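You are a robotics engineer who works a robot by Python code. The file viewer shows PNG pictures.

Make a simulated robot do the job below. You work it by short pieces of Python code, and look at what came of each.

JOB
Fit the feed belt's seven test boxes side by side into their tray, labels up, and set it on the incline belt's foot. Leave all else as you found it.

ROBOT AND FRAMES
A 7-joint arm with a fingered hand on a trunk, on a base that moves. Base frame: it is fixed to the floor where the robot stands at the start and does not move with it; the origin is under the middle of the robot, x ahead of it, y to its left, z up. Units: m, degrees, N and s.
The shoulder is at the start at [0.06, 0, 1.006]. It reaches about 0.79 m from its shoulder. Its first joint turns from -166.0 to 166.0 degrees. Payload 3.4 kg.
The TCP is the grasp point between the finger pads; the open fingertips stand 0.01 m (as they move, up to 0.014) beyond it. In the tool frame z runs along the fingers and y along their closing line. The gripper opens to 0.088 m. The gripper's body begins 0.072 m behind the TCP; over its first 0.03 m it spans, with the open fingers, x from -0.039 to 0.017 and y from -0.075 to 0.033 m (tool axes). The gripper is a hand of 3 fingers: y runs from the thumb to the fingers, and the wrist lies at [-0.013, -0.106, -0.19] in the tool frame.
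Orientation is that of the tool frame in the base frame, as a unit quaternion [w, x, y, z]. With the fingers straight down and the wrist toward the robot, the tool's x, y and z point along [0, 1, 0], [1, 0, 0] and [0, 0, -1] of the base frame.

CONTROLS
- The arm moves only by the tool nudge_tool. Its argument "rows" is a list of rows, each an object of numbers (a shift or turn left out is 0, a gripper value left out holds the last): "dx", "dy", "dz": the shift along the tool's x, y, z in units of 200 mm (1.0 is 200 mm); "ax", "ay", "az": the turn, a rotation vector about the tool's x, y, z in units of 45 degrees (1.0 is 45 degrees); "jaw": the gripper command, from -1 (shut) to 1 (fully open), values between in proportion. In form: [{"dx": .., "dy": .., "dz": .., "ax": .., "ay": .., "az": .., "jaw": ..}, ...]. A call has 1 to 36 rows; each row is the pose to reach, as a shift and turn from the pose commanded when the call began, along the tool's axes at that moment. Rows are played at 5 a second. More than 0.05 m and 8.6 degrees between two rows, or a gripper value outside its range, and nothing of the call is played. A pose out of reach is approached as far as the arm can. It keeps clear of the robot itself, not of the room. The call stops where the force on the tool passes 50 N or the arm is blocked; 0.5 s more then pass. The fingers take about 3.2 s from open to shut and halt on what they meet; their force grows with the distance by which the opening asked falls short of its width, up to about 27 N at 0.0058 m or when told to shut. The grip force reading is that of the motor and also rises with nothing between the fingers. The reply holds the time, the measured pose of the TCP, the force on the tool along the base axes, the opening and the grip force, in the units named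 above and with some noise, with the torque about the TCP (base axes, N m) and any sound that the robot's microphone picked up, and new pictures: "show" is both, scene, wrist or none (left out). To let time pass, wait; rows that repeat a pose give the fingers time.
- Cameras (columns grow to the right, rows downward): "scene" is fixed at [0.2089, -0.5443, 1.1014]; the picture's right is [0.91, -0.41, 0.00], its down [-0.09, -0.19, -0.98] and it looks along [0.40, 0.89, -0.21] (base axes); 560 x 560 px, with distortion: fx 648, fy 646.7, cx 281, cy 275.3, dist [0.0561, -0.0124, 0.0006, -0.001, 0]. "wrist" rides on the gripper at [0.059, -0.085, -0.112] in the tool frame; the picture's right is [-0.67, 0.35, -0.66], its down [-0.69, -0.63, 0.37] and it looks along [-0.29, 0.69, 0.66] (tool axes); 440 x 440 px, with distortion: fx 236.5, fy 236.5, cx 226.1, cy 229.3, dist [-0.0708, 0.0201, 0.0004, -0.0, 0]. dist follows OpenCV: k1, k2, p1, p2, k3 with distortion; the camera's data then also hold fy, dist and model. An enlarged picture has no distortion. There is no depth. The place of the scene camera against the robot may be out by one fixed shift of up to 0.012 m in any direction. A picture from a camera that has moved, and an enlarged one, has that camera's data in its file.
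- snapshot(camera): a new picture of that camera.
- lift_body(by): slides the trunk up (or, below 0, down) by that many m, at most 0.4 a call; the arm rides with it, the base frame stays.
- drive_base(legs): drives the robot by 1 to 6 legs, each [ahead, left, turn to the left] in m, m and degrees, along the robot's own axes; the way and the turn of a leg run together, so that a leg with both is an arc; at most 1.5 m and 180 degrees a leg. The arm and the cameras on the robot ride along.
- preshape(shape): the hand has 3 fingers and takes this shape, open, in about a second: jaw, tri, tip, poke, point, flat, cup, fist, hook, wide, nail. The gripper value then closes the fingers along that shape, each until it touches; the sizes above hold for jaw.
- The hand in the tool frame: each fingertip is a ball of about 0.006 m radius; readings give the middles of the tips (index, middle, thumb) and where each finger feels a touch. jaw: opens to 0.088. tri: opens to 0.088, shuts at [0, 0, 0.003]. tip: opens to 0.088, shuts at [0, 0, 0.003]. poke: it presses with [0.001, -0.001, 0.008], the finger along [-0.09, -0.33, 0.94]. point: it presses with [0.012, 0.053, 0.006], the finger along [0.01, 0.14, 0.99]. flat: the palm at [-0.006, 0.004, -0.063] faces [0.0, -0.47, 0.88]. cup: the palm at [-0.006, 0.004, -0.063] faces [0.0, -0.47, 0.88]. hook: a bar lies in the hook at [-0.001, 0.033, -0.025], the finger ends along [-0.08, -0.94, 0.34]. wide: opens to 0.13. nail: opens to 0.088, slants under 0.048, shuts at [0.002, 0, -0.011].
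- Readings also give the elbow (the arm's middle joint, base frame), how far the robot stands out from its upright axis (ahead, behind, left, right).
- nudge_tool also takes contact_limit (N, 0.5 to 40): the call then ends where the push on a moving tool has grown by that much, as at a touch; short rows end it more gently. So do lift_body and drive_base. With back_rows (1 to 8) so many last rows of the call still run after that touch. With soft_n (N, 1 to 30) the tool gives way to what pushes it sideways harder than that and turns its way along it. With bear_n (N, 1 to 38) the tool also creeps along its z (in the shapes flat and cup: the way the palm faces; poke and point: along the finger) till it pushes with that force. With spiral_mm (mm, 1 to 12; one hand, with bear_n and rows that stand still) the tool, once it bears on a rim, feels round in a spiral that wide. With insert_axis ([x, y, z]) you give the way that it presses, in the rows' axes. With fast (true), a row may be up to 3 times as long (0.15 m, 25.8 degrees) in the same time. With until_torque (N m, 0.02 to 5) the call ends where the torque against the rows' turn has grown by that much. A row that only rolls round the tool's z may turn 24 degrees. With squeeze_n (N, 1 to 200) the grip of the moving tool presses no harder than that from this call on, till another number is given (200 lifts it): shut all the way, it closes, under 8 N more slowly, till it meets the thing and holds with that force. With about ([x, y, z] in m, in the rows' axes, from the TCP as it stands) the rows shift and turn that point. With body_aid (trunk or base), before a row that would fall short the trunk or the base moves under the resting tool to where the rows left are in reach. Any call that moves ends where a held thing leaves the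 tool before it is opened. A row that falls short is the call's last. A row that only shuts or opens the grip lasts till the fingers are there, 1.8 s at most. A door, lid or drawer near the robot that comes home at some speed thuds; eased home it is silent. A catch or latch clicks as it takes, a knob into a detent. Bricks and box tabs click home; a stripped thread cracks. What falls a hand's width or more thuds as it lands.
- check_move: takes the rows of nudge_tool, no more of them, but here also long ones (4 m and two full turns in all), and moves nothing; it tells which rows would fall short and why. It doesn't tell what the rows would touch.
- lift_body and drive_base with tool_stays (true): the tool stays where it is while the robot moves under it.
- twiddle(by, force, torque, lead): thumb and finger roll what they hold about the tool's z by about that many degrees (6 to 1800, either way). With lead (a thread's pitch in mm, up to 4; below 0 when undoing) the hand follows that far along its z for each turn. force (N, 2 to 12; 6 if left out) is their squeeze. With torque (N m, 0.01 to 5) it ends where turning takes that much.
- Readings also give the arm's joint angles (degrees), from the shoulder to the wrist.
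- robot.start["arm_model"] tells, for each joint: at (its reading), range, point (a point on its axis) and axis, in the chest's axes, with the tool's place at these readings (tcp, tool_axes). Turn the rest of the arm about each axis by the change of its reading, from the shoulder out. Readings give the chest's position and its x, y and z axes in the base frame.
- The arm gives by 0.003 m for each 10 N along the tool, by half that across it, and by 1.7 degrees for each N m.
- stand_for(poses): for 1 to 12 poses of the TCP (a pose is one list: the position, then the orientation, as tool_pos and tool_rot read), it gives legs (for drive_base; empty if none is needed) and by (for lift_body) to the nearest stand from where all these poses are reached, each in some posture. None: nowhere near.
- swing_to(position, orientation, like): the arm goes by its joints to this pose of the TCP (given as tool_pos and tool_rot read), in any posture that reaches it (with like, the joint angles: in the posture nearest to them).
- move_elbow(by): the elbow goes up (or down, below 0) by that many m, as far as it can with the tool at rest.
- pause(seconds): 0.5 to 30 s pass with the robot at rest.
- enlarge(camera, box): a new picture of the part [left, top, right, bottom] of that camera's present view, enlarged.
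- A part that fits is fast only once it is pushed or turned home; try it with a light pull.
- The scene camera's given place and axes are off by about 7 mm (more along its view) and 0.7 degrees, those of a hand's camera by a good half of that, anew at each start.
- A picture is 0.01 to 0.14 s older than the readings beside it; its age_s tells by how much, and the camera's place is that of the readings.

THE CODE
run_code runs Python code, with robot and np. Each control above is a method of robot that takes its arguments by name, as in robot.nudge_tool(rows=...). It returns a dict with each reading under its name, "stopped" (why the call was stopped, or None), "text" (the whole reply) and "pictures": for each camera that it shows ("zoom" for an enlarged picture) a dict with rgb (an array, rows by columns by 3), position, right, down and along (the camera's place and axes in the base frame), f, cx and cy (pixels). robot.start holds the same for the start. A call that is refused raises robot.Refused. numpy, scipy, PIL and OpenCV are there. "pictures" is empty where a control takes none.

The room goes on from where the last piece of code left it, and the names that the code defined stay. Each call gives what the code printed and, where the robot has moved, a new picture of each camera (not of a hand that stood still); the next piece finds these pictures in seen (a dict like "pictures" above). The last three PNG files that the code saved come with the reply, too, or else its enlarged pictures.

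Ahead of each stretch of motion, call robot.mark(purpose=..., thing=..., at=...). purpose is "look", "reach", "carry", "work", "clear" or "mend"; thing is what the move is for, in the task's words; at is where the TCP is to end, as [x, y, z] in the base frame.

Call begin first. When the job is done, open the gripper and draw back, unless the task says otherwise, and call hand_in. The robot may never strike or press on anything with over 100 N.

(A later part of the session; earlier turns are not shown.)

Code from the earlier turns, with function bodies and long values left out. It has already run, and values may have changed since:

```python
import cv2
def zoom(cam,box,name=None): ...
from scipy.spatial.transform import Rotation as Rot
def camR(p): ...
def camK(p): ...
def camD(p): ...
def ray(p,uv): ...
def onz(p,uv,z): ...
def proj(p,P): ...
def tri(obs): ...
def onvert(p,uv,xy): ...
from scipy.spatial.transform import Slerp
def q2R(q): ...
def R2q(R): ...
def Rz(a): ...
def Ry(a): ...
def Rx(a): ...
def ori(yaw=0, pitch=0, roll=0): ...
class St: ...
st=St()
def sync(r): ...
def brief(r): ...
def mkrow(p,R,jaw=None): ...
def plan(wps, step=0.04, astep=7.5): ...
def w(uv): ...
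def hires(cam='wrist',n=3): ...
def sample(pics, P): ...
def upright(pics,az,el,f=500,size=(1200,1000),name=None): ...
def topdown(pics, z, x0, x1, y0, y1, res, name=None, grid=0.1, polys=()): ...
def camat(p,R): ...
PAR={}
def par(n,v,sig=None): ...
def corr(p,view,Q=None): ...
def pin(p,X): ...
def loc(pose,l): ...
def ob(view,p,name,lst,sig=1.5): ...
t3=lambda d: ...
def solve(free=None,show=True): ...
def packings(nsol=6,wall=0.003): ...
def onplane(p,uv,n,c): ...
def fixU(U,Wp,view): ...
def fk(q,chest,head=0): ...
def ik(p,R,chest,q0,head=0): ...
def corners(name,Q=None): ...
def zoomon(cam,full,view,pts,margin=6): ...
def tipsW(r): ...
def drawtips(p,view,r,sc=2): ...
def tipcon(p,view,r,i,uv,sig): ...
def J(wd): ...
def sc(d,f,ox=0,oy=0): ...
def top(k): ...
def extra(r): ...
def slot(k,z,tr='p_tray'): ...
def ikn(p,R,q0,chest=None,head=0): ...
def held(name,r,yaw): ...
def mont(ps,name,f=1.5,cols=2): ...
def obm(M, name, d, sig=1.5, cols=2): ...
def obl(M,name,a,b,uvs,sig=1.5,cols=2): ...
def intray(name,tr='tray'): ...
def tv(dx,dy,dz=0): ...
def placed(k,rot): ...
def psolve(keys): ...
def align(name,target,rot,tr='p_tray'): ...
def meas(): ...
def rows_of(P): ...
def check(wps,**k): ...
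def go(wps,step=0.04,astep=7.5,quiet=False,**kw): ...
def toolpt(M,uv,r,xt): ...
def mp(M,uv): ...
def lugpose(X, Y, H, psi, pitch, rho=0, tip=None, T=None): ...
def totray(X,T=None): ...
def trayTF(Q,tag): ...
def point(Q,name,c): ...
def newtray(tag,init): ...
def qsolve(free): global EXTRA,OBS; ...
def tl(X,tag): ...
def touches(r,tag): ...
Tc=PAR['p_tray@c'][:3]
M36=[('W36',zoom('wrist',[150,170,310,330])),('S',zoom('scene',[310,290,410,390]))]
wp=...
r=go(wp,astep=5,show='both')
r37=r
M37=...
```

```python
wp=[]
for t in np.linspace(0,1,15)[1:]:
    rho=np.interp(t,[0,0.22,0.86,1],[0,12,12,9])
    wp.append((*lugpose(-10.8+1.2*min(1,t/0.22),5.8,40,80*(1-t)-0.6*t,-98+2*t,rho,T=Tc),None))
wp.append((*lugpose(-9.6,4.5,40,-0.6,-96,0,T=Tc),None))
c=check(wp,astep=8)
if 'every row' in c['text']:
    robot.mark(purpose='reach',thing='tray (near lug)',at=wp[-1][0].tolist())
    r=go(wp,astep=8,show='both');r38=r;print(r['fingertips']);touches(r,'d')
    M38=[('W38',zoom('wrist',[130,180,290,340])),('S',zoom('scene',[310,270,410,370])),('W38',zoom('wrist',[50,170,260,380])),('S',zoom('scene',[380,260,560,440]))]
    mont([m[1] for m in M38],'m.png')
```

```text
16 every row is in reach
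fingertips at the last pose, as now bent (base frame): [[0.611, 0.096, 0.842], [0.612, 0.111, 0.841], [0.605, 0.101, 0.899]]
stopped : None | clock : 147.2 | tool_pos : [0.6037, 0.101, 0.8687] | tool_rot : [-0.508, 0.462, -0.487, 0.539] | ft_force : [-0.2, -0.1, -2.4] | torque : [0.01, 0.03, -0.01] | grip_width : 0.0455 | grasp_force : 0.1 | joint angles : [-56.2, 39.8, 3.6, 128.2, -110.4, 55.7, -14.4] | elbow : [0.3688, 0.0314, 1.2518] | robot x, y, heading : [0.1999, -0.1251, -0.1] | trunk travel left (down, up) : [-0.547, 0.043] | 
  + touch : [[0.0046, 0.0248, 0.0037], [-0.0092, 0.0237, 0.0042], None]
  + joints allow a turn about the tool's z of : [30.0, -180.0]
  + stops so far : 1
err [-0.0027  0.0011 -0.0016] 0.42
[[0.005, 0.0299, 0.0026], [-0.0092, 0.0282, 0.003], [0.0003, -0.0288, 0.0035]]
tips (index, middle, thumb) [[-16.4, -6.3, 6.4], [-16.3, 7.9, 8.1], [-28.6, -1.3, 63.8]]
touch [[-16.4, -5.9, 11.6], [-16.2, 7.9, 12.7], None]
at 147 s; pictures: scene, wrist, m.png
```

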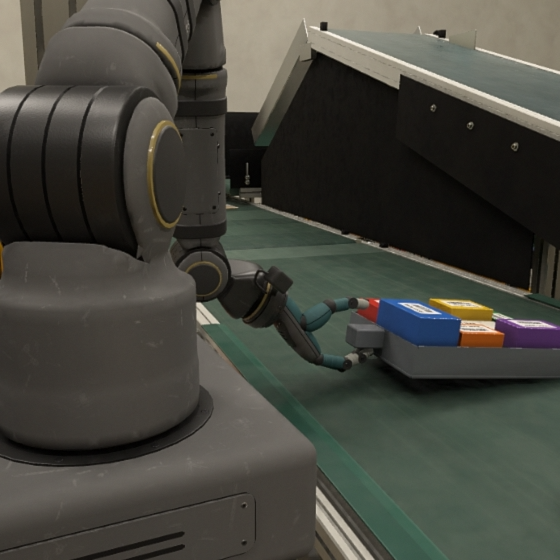

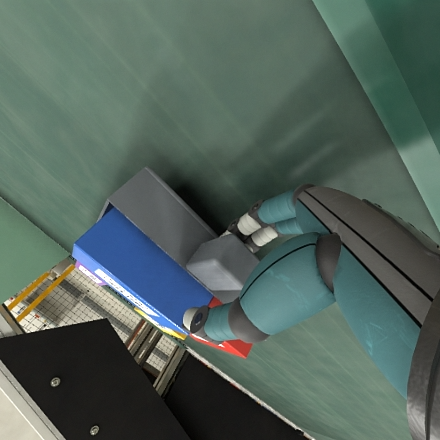

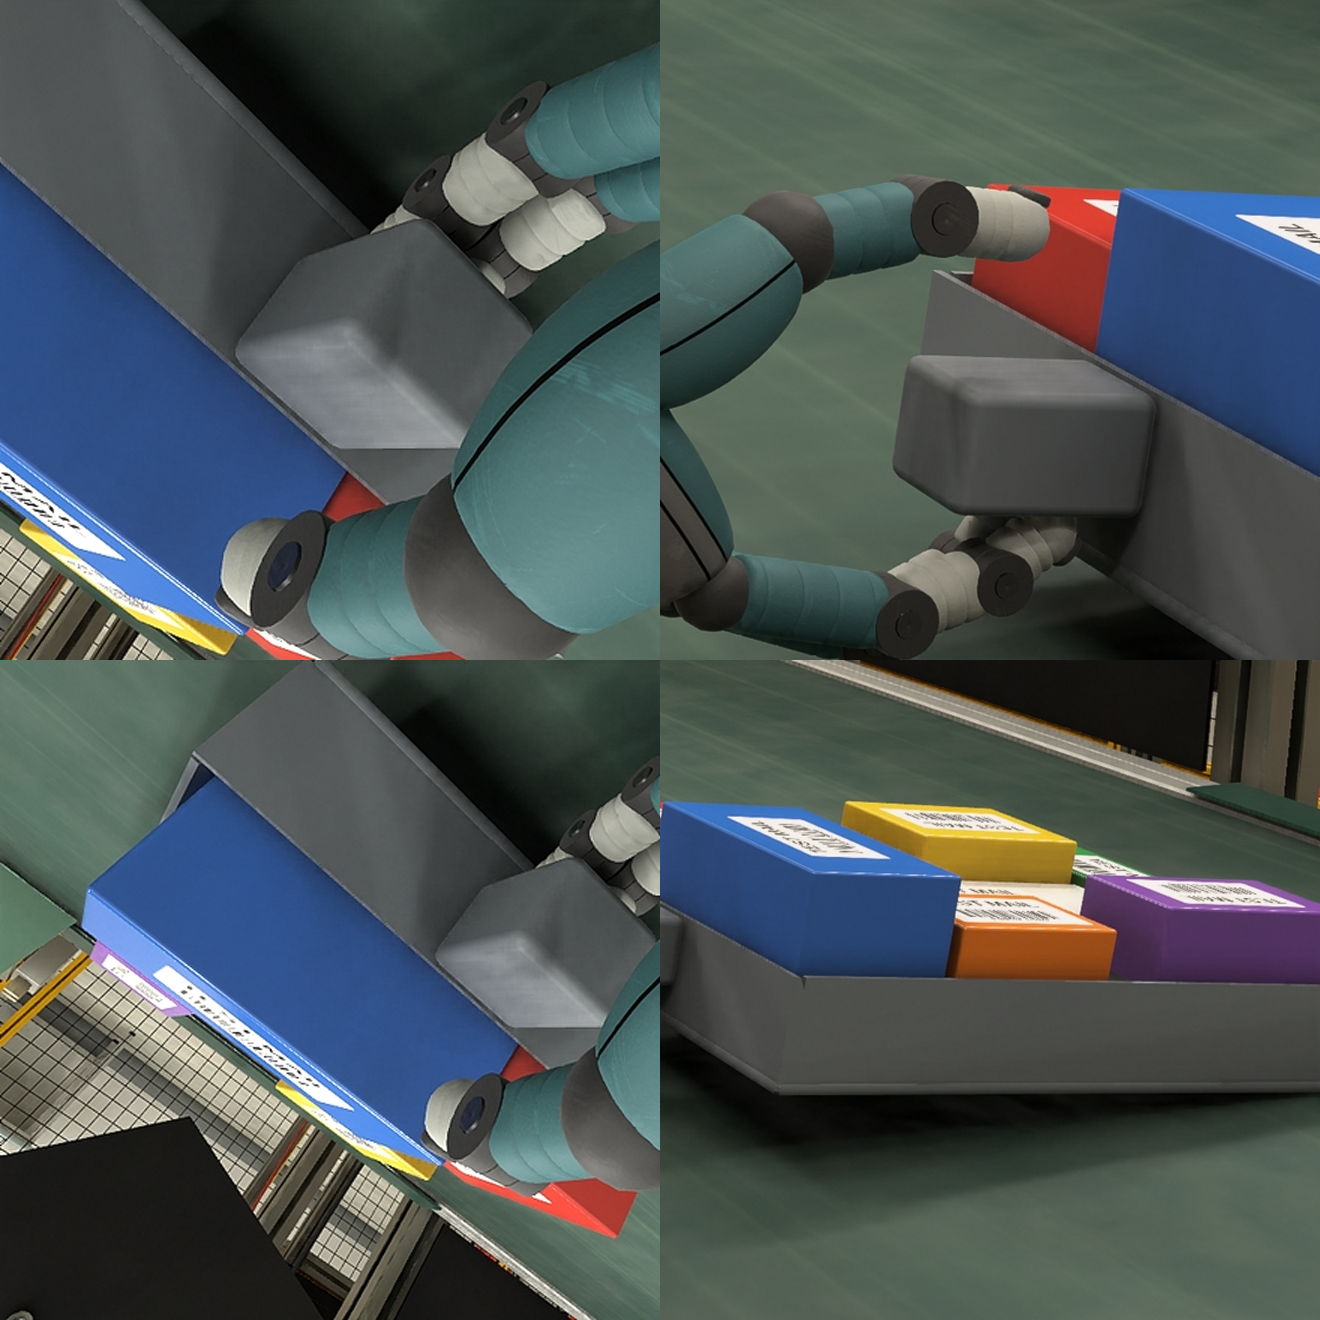

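```python
a=lugpose(-8.6,4.5,40,-0.6,-99,0,T=Tc);b=lugpose(-6.0,4.5,40,-0.6,-99,0,T=Tc)
r=go([(*a,J(0.037)),(*b,J(0.026)),(None,None,-1),(None,None,None),(None,None,None)],squeeze_n=200,show='both');r39=r;print(r['fingertips']);touches(r,'d')
M39=[('W39',zoom('wrist',[130,180,290,340])),('S',zoom('scene',[310,270,410,370])),('W39',zoom('wrist',[50,170,260,380])),('S',zoom('scene',[380,260,560,440]))]
mont([m[1] for m in M39],'m.png')
```

```text
stopped : None | clock : 149.3 | tool_pos : [0.6076, 0.1005, 0.869] | tool_rot : [-0.521, 0.448, -0.474, 0.55] | ft_force : [-2.3, -0.4, -0.2] | torque : [0.03, 0.22, 0.03] | grip_width : 0.024 | grasp_force : 26.9 | joint angles : [-57.0, 42.0, 2.9, 127.4, -112.0, 58.9, -11.8] | elbow : [0.3665, 0.0432, 1.2452] | robot x, y, heading : [0.1999, -0.1251, -0.1] | trunk travel left (down, up) : [-0.547, 0.043] | 
  + mean force : [-0.89, 0.17, -0.08]
  + touch : [[0.0056, 0.0161, 0.0043], [-0.0098, 0.0172, 0.0053], [0.001, -0.0104, 0.0003]]
  + joints allow a turn about the tool's z of : [20.0, -180.0]
  + stops so far : 1
err [-0.0009  0.0007 -0.0009] 0.46
[[0.0057, 0.0188, 0.0027], [-0.0092, 0.02, 0.0027], [0.0015, -0.0134, 0.0012]]
tips (index, middle, thumb) [[-14.0, -7.2, 18.4], [-13.7, 7.7, 17.2], [-24.2, -2.9, 48.9]]
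touch [[-13.2, -7.1, 21.4], [-11.9, 8.3, 20.6], [-24.3, -2.4, 45.8]]
at 149 s; pictures: scene, wrist, m.png
```

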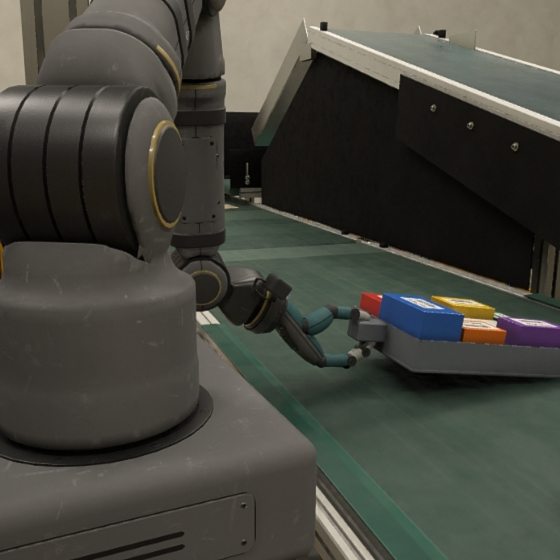

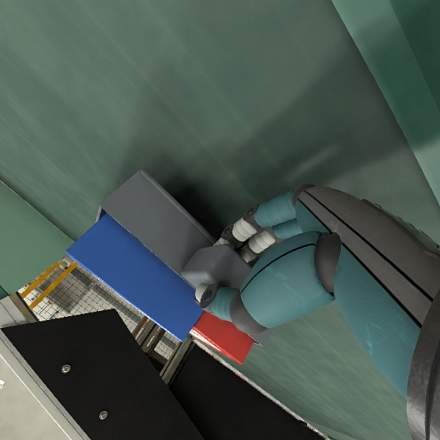

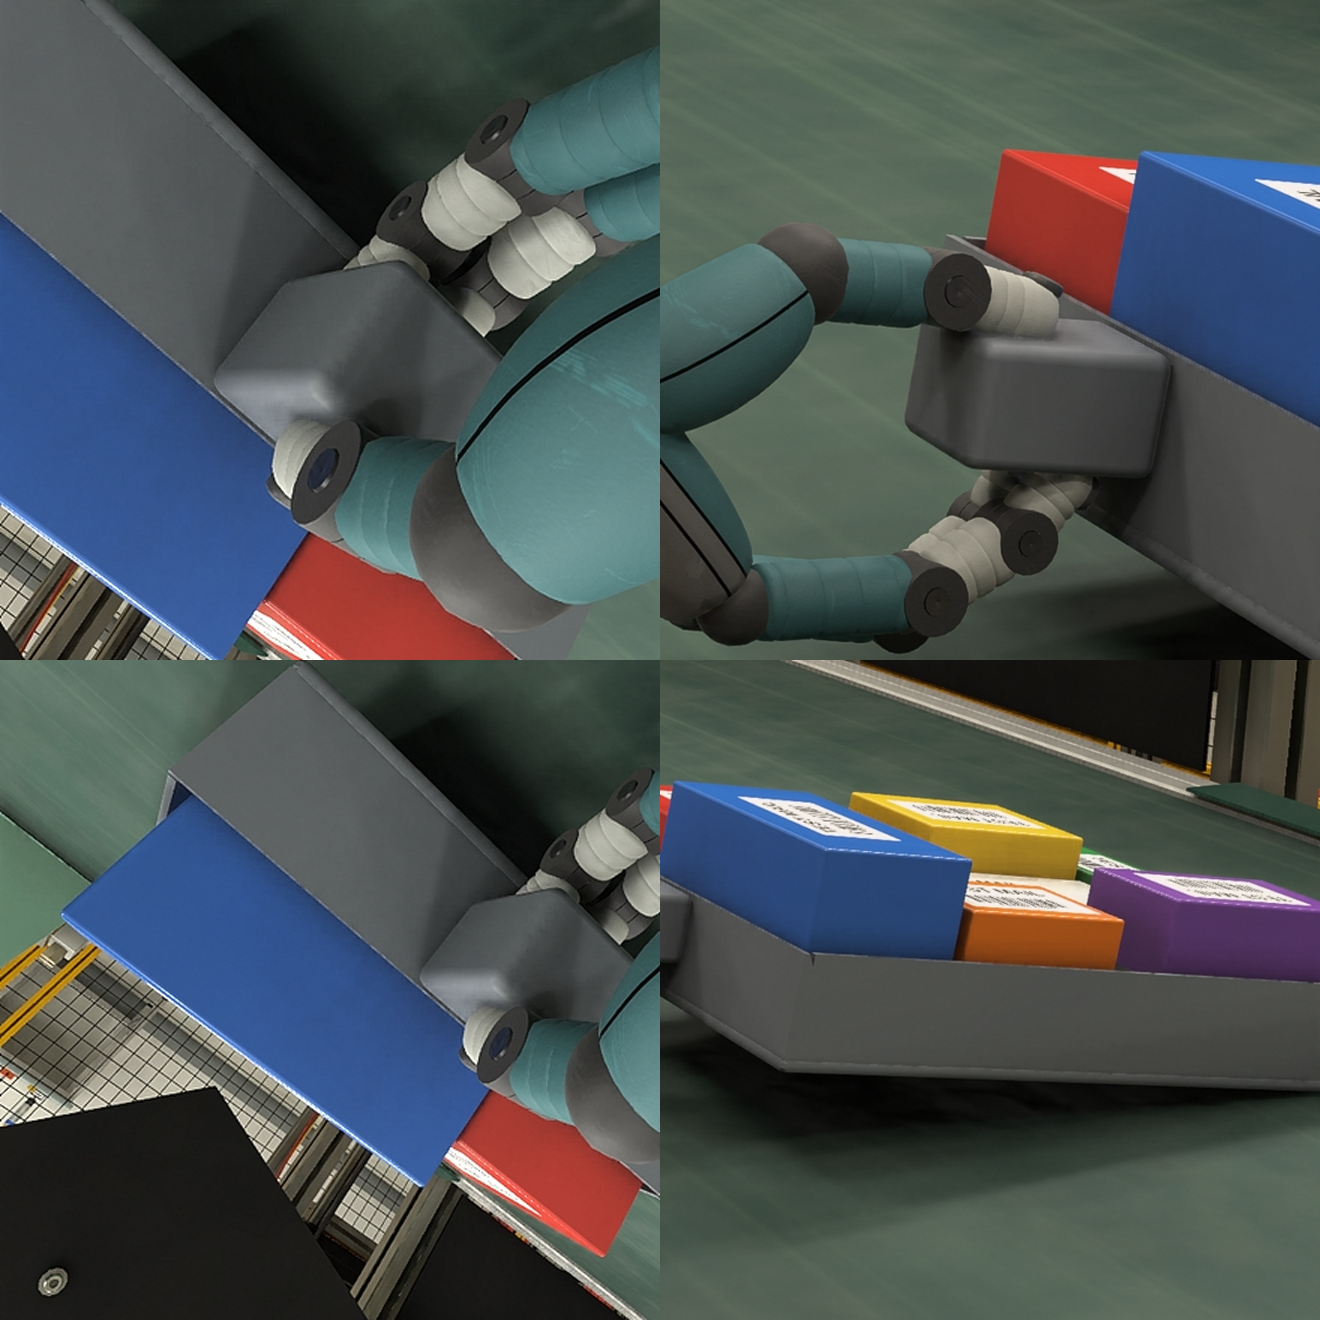

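```python
yaw_t=Tc[2]+0.6
wp=[(st.p+[0.002,0,0.018],ori(yaw_t+180,-111),None,0.003)]+[(None,None,None)]*3
c=check(wp,astep=2)
if 'every row' in c['text']:
    robot.mark(purpose='carry',thing='tray with the seven test boxes',at=[1.28,-0.78,0.86])
    r=go(wp,astep=2,show='both');r40=r;print(r['fingertips'])
    M40=[('W40',zoom('wrist',[130,180,290,340])),('S',zoom('scene',[310,255,410,355])),('W40',zoom('wrist',[50,170,260,380])),('S',zoom('scene',[380,240,560,420]))]
    mont([m[1] for m in M40],'m.png')
```

```text
10 every row is in reach
fingertips at the last pose, as now bent (base frame): [[0.618, 0.095, 0.871], [0.62, 0.11, 0.87], [0.605, 0.1, 0.9]]
stopped : None | clock : 151.6 | tool_pos : [0.6098, 0.1008, 0.8879] | tool_rot : [-0.566, 0.39, -0.414, 0.597] | ft_force : [-0.1, 0.2, -5.7] | torque : [0.14, 0.83, 0.05] | grip_width : 0.0238 | grasp_force : 27.0 | joint angles : [-61.0, 47.6, 0.6, 125.5, -113.6, 71.3, -6.6] | elbow : [0.3644, 0.0606, 1.2274] | robot x, y, heading : [0.1999, -0.1251, -0.1] | trunk travel left (down, up) : [-0.547, 0.043] | 
  + mean force : [0.15, 0.0, -5.87]
  + touch : [[0.0063, 0.0191, 0.0048], [-0.0059, 0.0186, 0.0083], [0.0024, -0.0128, -0.0055]]
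  + joints allow a turn about the tool's z of : [10.0, -180.0]
  + stops so far : 1
err [-0.0007  0.001   0.    ] 0.36
[[0.0056, 0.0203, 0.0021], [-0.0092, 0.02, 0.0027], [0.0033, -0.0148, 0.0021]]
at 152 s; pictures: scene, wrist, m.png
```

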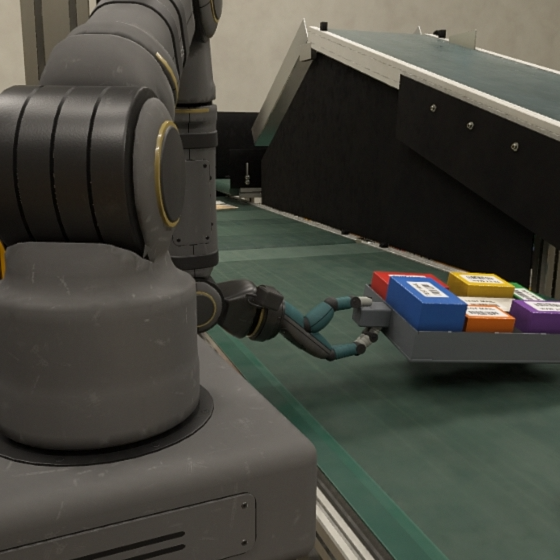

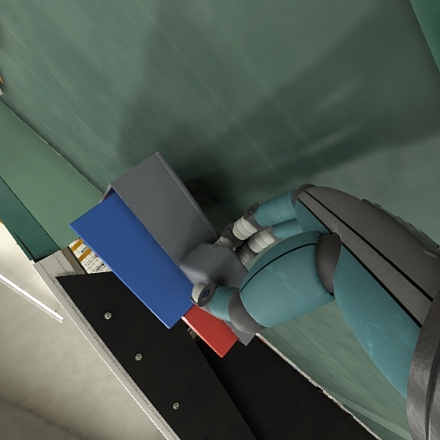

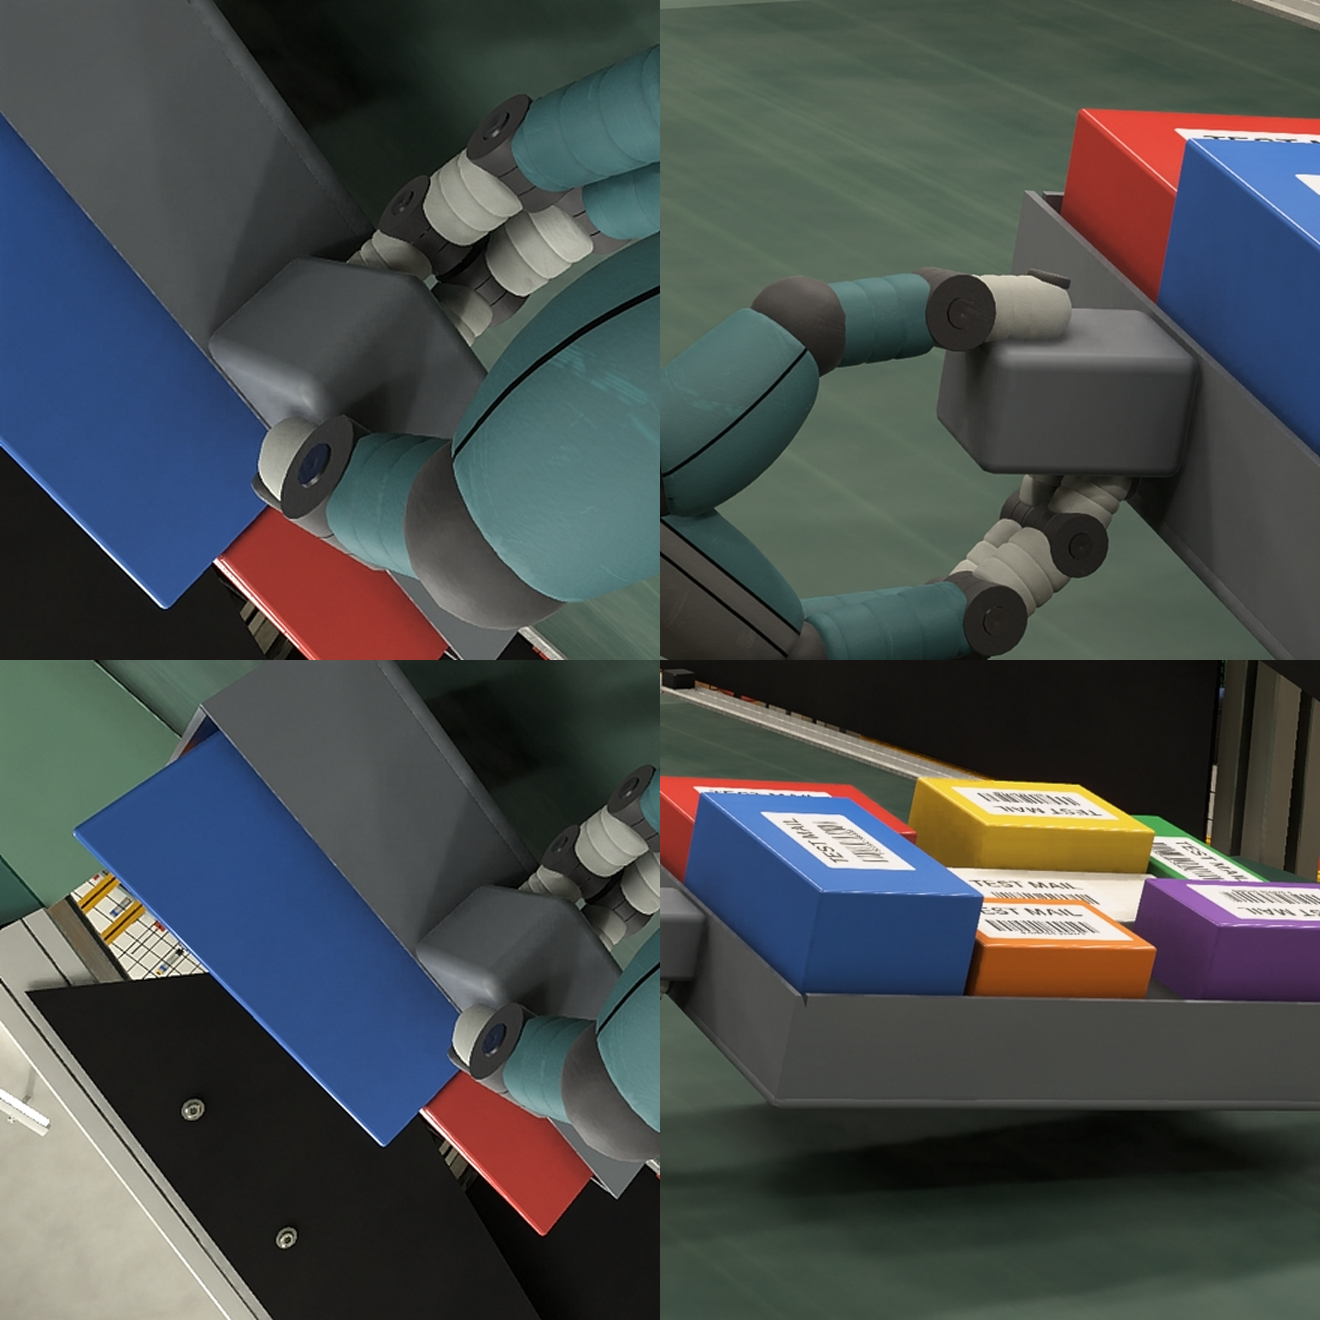

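```python
newtray('e',[0.74,0.09,-5,0.035,9,8])
obm(M40,'tray$e',[('--t',(203,705)),('-+t',(1027,191)),('--t',(796,992)),('--b',(774,1106)),('-+t',(616,1199))],2)
obm(M40,'blue@t$e',[('-+t',(71,833)),('++t',(1188,140)),('++t',(384,1148)),('++t',(165,610)),('-+t',(820,892)),('--t',(983,895)),('+-t',(847,797))])
obm(M40,'red@t$e',[('-+t',(1081,108)),('-+t',(544,1237))]);obm(M40,'yellow@t$e',[('--t',(919,778)),('-+t',(1080,783)),('++t',(1155,829))],2);obm(M40,'purple@t$e',[('-+t',(1145,880)),('--t',(1217,924))],2)
qsolve(['p_tray@e','W40']);touches(r40,'e')
def flow(pa,pb,uvs):
    a=cv2.cvtColor(pa['rgb'],cv2.COLOR_RGB2GRAY);b=cv2.cvtColor(pb['rgb'],cv2.COLOR_RGB2GRAY);f=a.shape[0]/660
    p0=np.array([[(u%660)*f,(v%660)*f] for u,v in uvs],np.float32)
    p1,_,_=cv2.calcOpticalFlowPyrLK(a,b,p0,None,winSize=(25,25));return np.round((p1-p0)/f,1).tolist()
r=robot.pause(seconds=3);brief(r);print(r['fingertips']);r41=r
M41=[('W41',zoom('wrist',[130,180,290,340])),('S',zoom('scene',[310,255,410,355])),('W41',zoom('wrist',[50,170,260,380])),('S',zoom('scene',[380,240,560,420]))]
print(flow(M40[3][1],M41[3][1],[(983,895),(919,778),(1080,783),(1145,880)]),flow(M40[2][1],M41[2][1],[(71,833),(384,1148),(544,1237)]))
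mont([m[1] for m in M41],'m.png')
```

```text
p_tray@e [  0.7443   0.0792 -10.063    0.0482   6.774    4.7845] +- [0.0006 0.0008 0.1488 0.0003 0.1433 0.166 ]
W40 [-0.0009  0.001   0.0005 -0.0311 -0.0668 -0.0102] +- [0.0006 0.0005 0.0007 0.1109 0.1198 0.1118]
rms 0.721191482036103
tips (index, middle, thumb) [[-13.7, -5.0, 9.6], [-15.0, 9.7, 8.3], [-29.0, -0.5, 40.9]]
touch [[-11.7, -5.2, 11.9], [-10.2, 7.4, 12.2], [-35.0, -0.9, 35.9]]
stopped : None | clock : 154.6 | tool_pos : [0.6098, 0.101, 0.8878] | tool_rot : [-0.567, 0.39, -0.413, 0.597] | ft_force : [0.6, 0.1, -6.3] | torque : [0.19, 0.85, 0.01] | grip_width : 0.0246 | grasp_force : 26.9 | joint angles : [-61.0, 47.6, 0.6, 125.5, -113.6, 71.3, -6.6] | elbow : [0.3644, 0.0606, 1.2274] | robot x, y, heading : [0.1999, -0.1251, -0.1] | trunk travel left (down, up) : [-0.547, 0.043] | 
  + mean force : [0.01, -0.13, -6.3]
  + touch : [[0.0046, 0.0178, 0.0042], [-0.0061, 0.0188, 0.0076], [-0.0001, -0.0127, -0.0041]]
  + stops so far : 1
[[0.0034, 0.0198, 0.0024], [-0.0093, 0.0204, 0.0035], [0.0003, -0.0138, 0.0007]]
[[-5.699999809265137, 1.399999976158142], [6.699999809265137, 2.200000047683716], [8.899999618530273, 2.5999999046325684], [2.4000000953674316, 2.4000000953674316]] [[4.400000095367432, 0.800000011920929], [2.4000000953674316, 0.20000000298023224], [-1.399999976158142, -3.0]]
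at 155 s; pictures: scene, wrist, m.png
```

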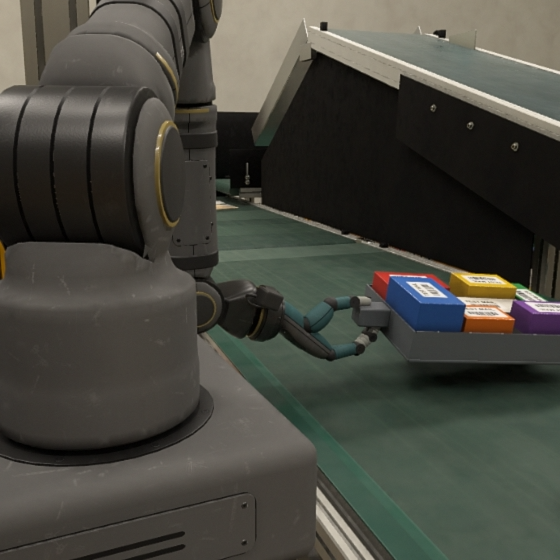

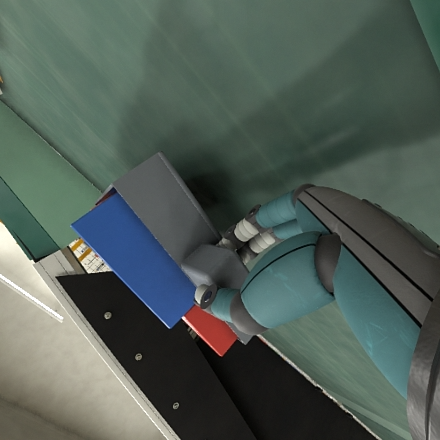

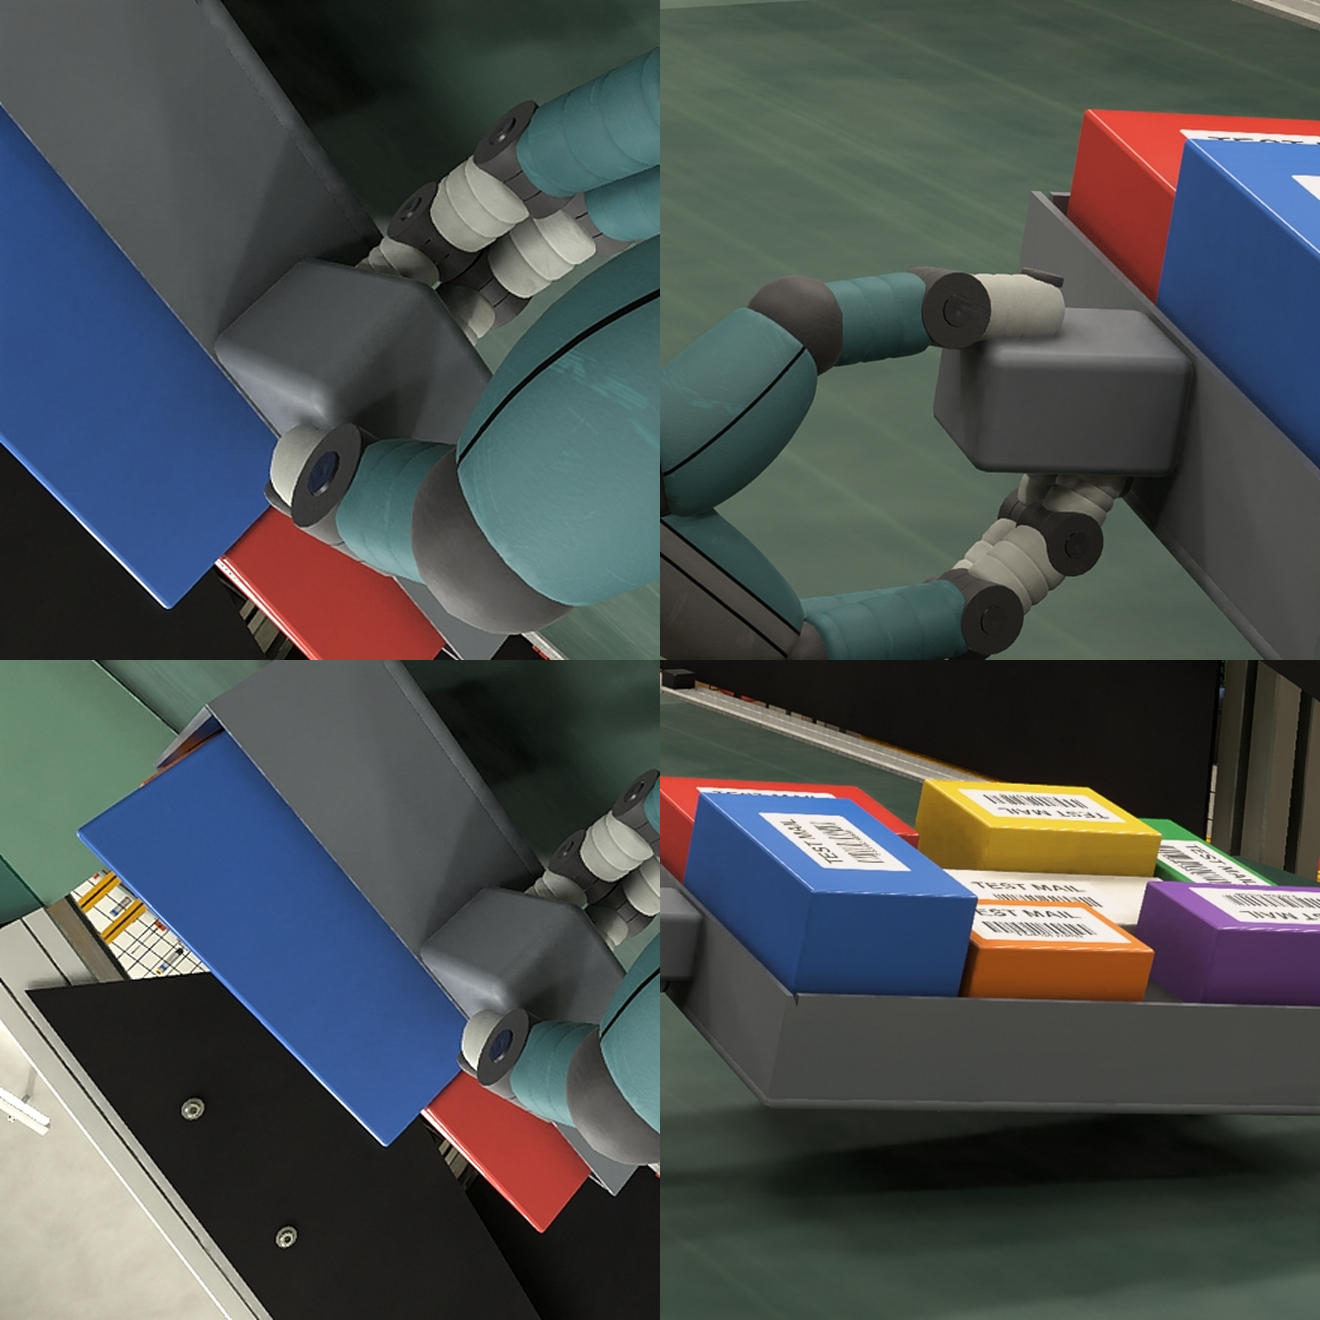

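```python
newtray('f',PAR['p_tray@e'])
obm(M41,'tray$f',[('--t',(208,706)),('-+t',(1033,192)),('--t',(789,992)),('--b',(767,1107)),('-+t',(614,1197))],2)
obm(M41,'blue@t$f',[('-+t',(75,834)),('++t',(1186,140)),('++t',(386.5,1148)),('++t',(168,610)),('-+t',(813,892)),('--t',(977,896.5)),('+-t',(848,798))])
obm(M41,'red@t$f',[('-+t',(1087,109)),('-+t',(542.5,1234))]);obm(M41,'yellow@t$f',[('--t',(925.7,780)),('-+t',(1089,785.6)),('++t',(1162,832))],2);obm(M41,'purple@t$f',[('-+t',(1147.4,882.4)),('--t',(1217,928))],2)
qsolve(['p_tray@f','W41']);touches(r41,'f')
def rel(tag,r):
    o,R=trayTF(PAR,tag);H=q2R(r['tool_rot'])@ori(180,-90).T
    print(tag,'tray in hand: yaw,pitch,roll',Rot.from_matrix((H@Ry(26)).T@R).as_euler('ZYX',degrees=True),'world',Rot.from_matrix(R).as_euler('ZYX',degrees=True))
rel('e',r40);rel('f',r41)
o,Rt=trayTF(PAR,'f');dR=Rz(-12)@Ry(3)@Rx(-1)@Rt.T
wp=[(st.p+[0,0,0.01],dR@st.R,None,0.003)]
c=check(wp,astep=2)
```

```text
p_tray@f [  0.7438   0.0772 -11.4989   0.048    6.6897   4.7574] +- [0.0006 0.0008 0.1525 0.0003 0.1417 0.1633]
W41 [-0.001   0.001   0.0004 -0.0283 -0.0712 -0.0149] +- [0.0006 0.0005 0.0006 0.1102 0.1204 0.1118]
rms 0.6948055688900884
tips (index, middle, thumb) [[-13.6, -3.6, 10.2], [-14.2, 9.1, 8.5], [-29.9, 0.9, 39.4]]
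touch [[-12.7, -4.3, 12.9], [-10.7, 6.8, 12.0], [-33.8, 0.4, 36.4]]
e tray in hand: yaw,pitch,roll [-6.5992 -0.5293  7.2316] world [-9.7797  4.7733  6.7898]
f tray in hand: yaw,pitch,roll [-8.1469 -0.4274  7.2916] world [-11.2207   4.7466   6.705 ]
4 every row is in reach
fingertips at the last pose, as now bent (base frame): [[0.619, 0.094, 0.88], [0.62, 0.107, 0.878], [0.605, 0.102, 0.911]]
at 155 s; pictures: scene, wrist
```

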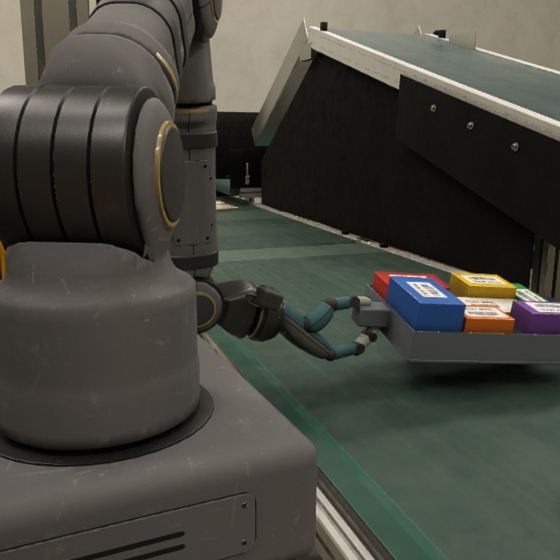

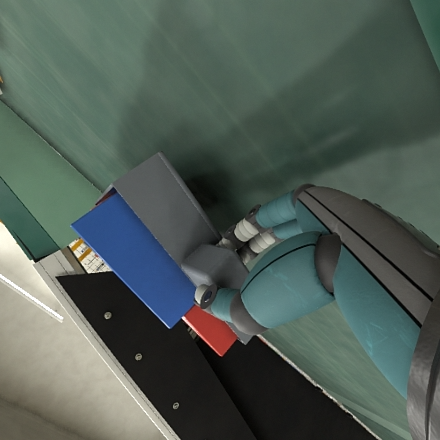

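```python
sh=np.array([0.26,-0.128,0])
Rl=Rz(-11.2)@Ry(3.5)@Rx(-1)@Rt.T@st.R;pl=st.p+[0,0,0.008]
def swing(a,dz): return (sh+Rz(a)@(pl-sh)+[0,0,dz],Rz(a)@Rl,None)
wp=[(pl,Rl,None,0.003)]+[swing(-10*t,0.015*t) for t in (1-np.cos(np.linspace(0,np.pi,8)[1:]))/2]
c=check(wp,astep=2.5)
if 'every row' in c['text']:
    r=go(wp,astep=2.5,show='both');r42=r;print(r['fingertips'])
    M42=[('W42',zoom('wrist',[130,180,290,340])),('W42',zoom('wrist',[50,130,290,370])),('W42',zoom('wrist',[50,170,260,380])),('S',zoom('scene',[340,230,560,450]))]
    print(flow(M41[2][1],M42[2][1],[(75,834),(386,1148),(542,1234),(208,706)]))
    mont([m[1] for m in M42],'m.png')
```

```text
11 every row is in reach
fingertips at the last pose, as now bent (base frame): [[0.652, 0.029, 0.893], [0.655, 0.041, 0.891], [0.64, 0.039, 0.924]]
stopped : None | clock : 157.3 | tool_pos : [0.6444, 0.0372, 0.9111] | tool_rot : [-0.486, 0.398, -0.403, 0.665] | ft_force : [-0.1, -0.1, -5.9] | torque : [0.14, 0.81, 0.02] | grip_width : 0.0251 | grasp_force : 27.0 | joint angles : [-56.1, 43.2, -4.1, 127.5, -109.6, 68.3, -16.3] | elbow : [0.3755, 0.0385, 1.2396] | robot x, y, heading : [0.1999, -0.1251, -0.1] | trunk travel left (down, up) : [-0.547, 0.043] | 
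  + touch : [[0.0052, 0.0171, 0.004], [-0.0119, 0.02, 0.0084], [-0.0017, -0.0131, -0.0042]]
  + joints allow a turn about the tool's z of : [120.0, -180.0]
  + stops so far : 1
err [-0.0003  0.0017  0.0002] 0.37
[[0.0048, 0.0199, 0.0037], [-0.0091, 0.0226, 0.0026], [-0.0006, -0.0139, 0.001]]
[[-3.5, 77.0], [50.70000076293945, 27.299999237060547], [50.599998474121094, 74.80000305175781], [-13.600000381469727, 86.0]]
at 157 s; pictures: scene, wrist, m.png
```

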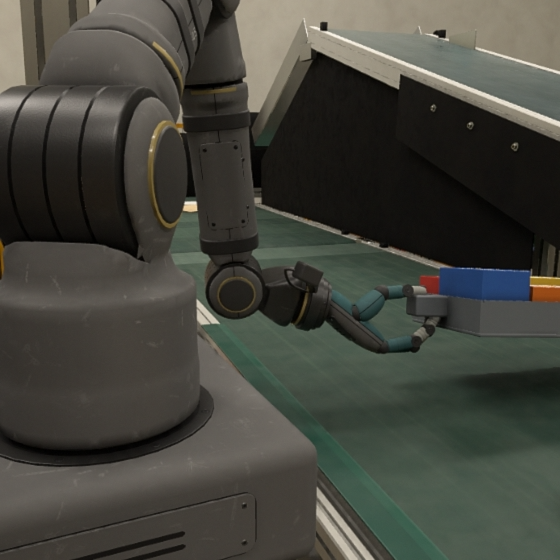

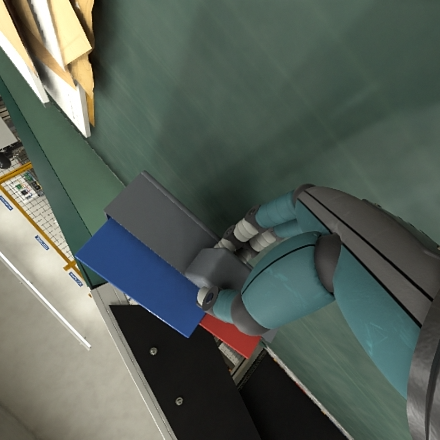

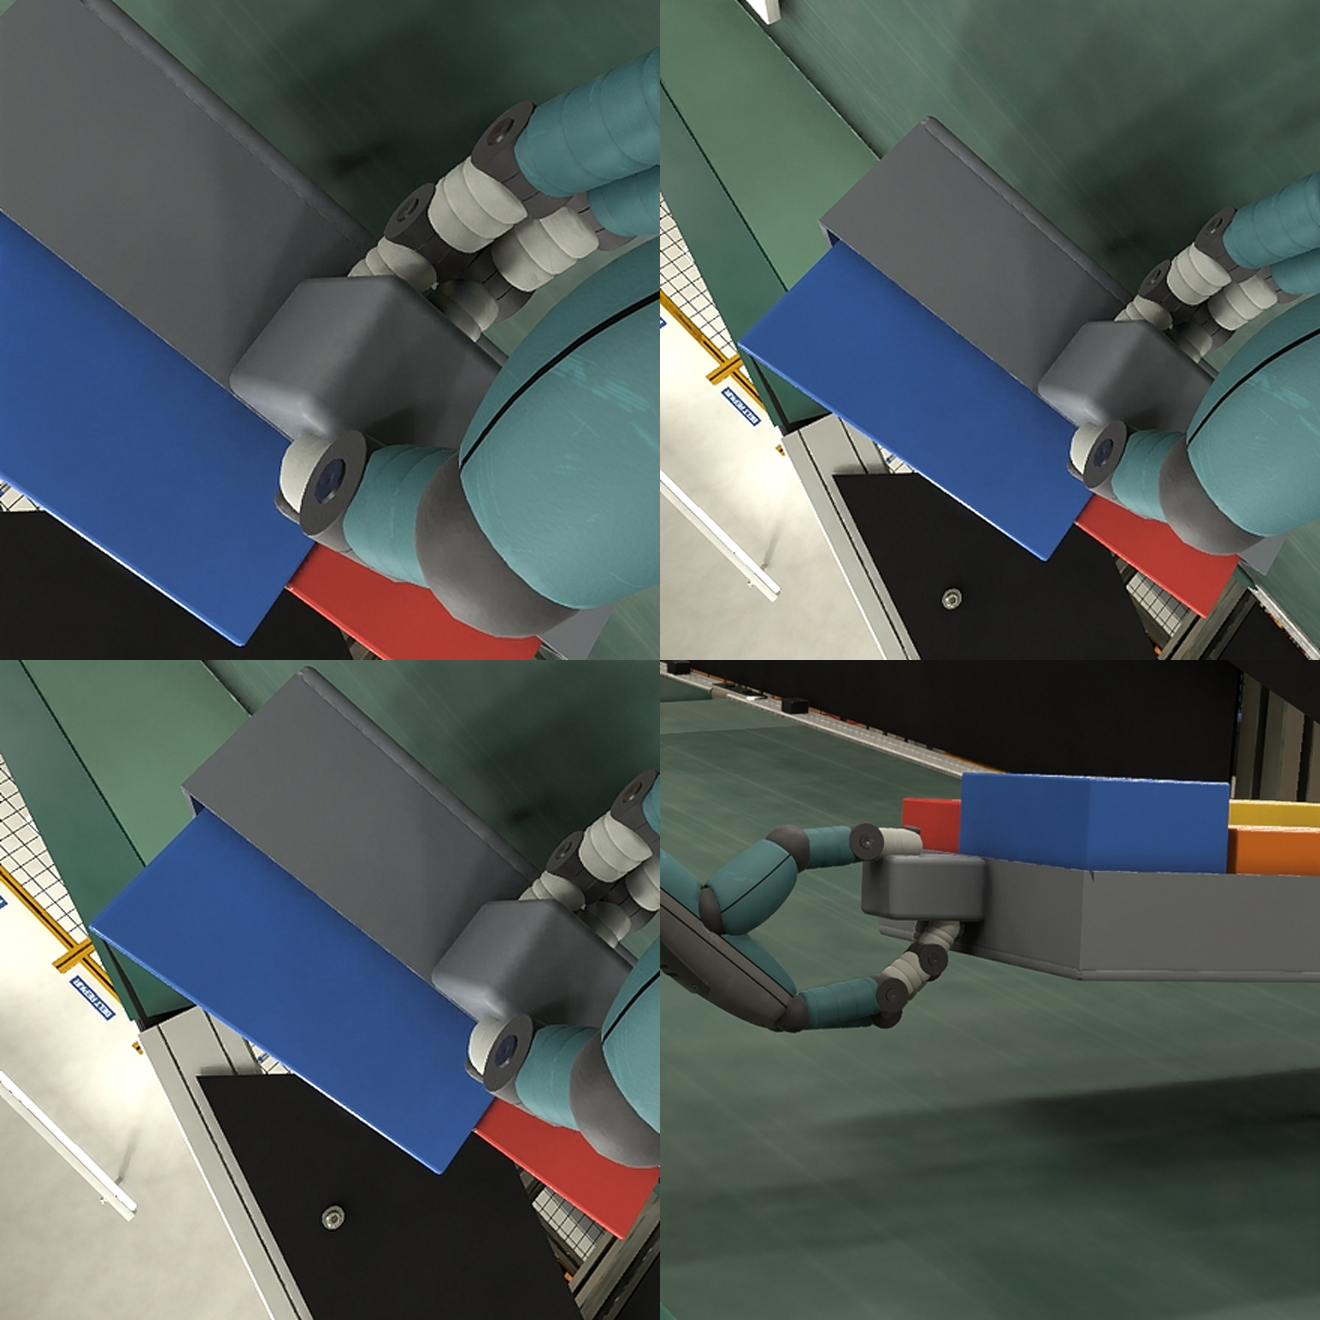

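```python
newtray('g',[0.77,0.01,-12,0.07,-12,4])
obm(M42,'tray$g',[('--t',(181,787)),('--b',(304,663)),('--t',(1083,871)),('--b',(1080,980))],2)
obm(M42,'blue@t$g',[('-+t',(87,929)),('++t',(963,773)),('++t',(441,1175)),('++t',(241,648)),('-+t',(1090,778)),('--t',(1230,785))])
obm(M42,'red@t$g',[('-+t',(903,799)),('-+t',(623,1241))])
qsolve(['p_tray@g','W42']);touches(r42,'g');rel('g',r42)
H=q2R(r42['tool_rot'])@ori(180,-90).T@Ry(26);print('hand',Rot.from_matrix(H).as_euler('ZYX',degrees=True))
```

```text
p_tray@g [ 0.7764  0.0079 -9.9666  0.0725 -9.9712  4.4142] +- [0.0009 0.001  0.308  0.001  0.1862 0.5685]
W42 [-0.0008  0.0001  0.0003  0.015  -0.0625  0.0011] +- [0.0006 0.0005 0.0006 0.1107 0.1193 0.114 ]
rms 0.4545020322649
tips (index, middle, thumb) [[-11.9, -4.2, 10.0], [-11.1, 9.8, 7.7], [-28.5, 0.8, 39.7]]
touch [[-12.8, -4.6, 12.7], [-6.9, 12.2, 12.6], [-32.8, 2.2, 36.8]]
g tray in hand: yaw,pitch,roll [ 2.4829 -0.7257 -2.2674] world [-10.3507   4.3919  -9.9908]
hand [-12.9175   4.7723  -7.9442]
at 157 s; pictures: none, as the robot has not moved
```

```python
def Rhand(yaw,pitch,roll): return Rot.from_euler('ZYX',[yaw,pitch,roll],degrees=True).as_matrix()@Ry(-26)@ori(180,-90)
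def ease(p,R,n):
    sl=Slerp([0,1],Rot.from_matrix([st.R,R]));p=np.array(p,float)
    return [(st.p+(p-st.p)*t,sl(t).as_matrix(),None) for t in (1-np.cos(np.linspace(0,np.pi,n+1)[1:]))/2]
r=go(ease(st.p+[0,0,0.005],Rhand(-12.9,10,-3.9),10)+[(None,None,None)]*3,show='both');r43=r;print(r['fingertips'])
M43=[('W43',zoom('wrist',[130,180,290,340])),('W43',zoom('wrist',[50,130,290,370])),('W43',zoom('wrist',[50,170,260,380])),('S',zoom('scene',[340,230,560,450]))]
mont([m[1] for m in M43],'m.png')
```

```text
stopped : None | clock : 159.9 | tool_pos : [0.6434, 0.0354, 0.9163] | tool_rot : [-0.486, 0.4, -0.451, 0.633] | ft_force : [-0.2, 0.7, -6.7] | torque : [0.14, 0.83, 0.0] | grip_width : 0.0252 | grasp_force : 26.9 | joint angles : [-54.2, 37.3, -3.1, 130.0, -109.6, 62.5, -16.3] | elbow : [0.3721, 0.0211, 1.2613] | robot x, y, heading : [0.1999, -0.1251, -0.1] | trunk travel left (down, up) : [-0.547, 0.043] | 
  + mean force : [0.34, -0.22, -6.13]
  + touch : [[0.0045, 0.0183, 0.0038], [-0.0112, 0.0204, 0.0081], [-0.0001, -0.0141, -0.0041]]
  + joints allow a turn about the tool's z of : [150.0, -180.0]
  + stops so far : 1
err [-0.0013 -0.0001  0.0004] 0.21
[[0.0048, 0.0199, 0.0037], [-0.0091, 0.0226, 0.0026], [-0.0005, -0.0145, 0.0011]]
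at 160 s; pictures: scene, wrist, m.png
```

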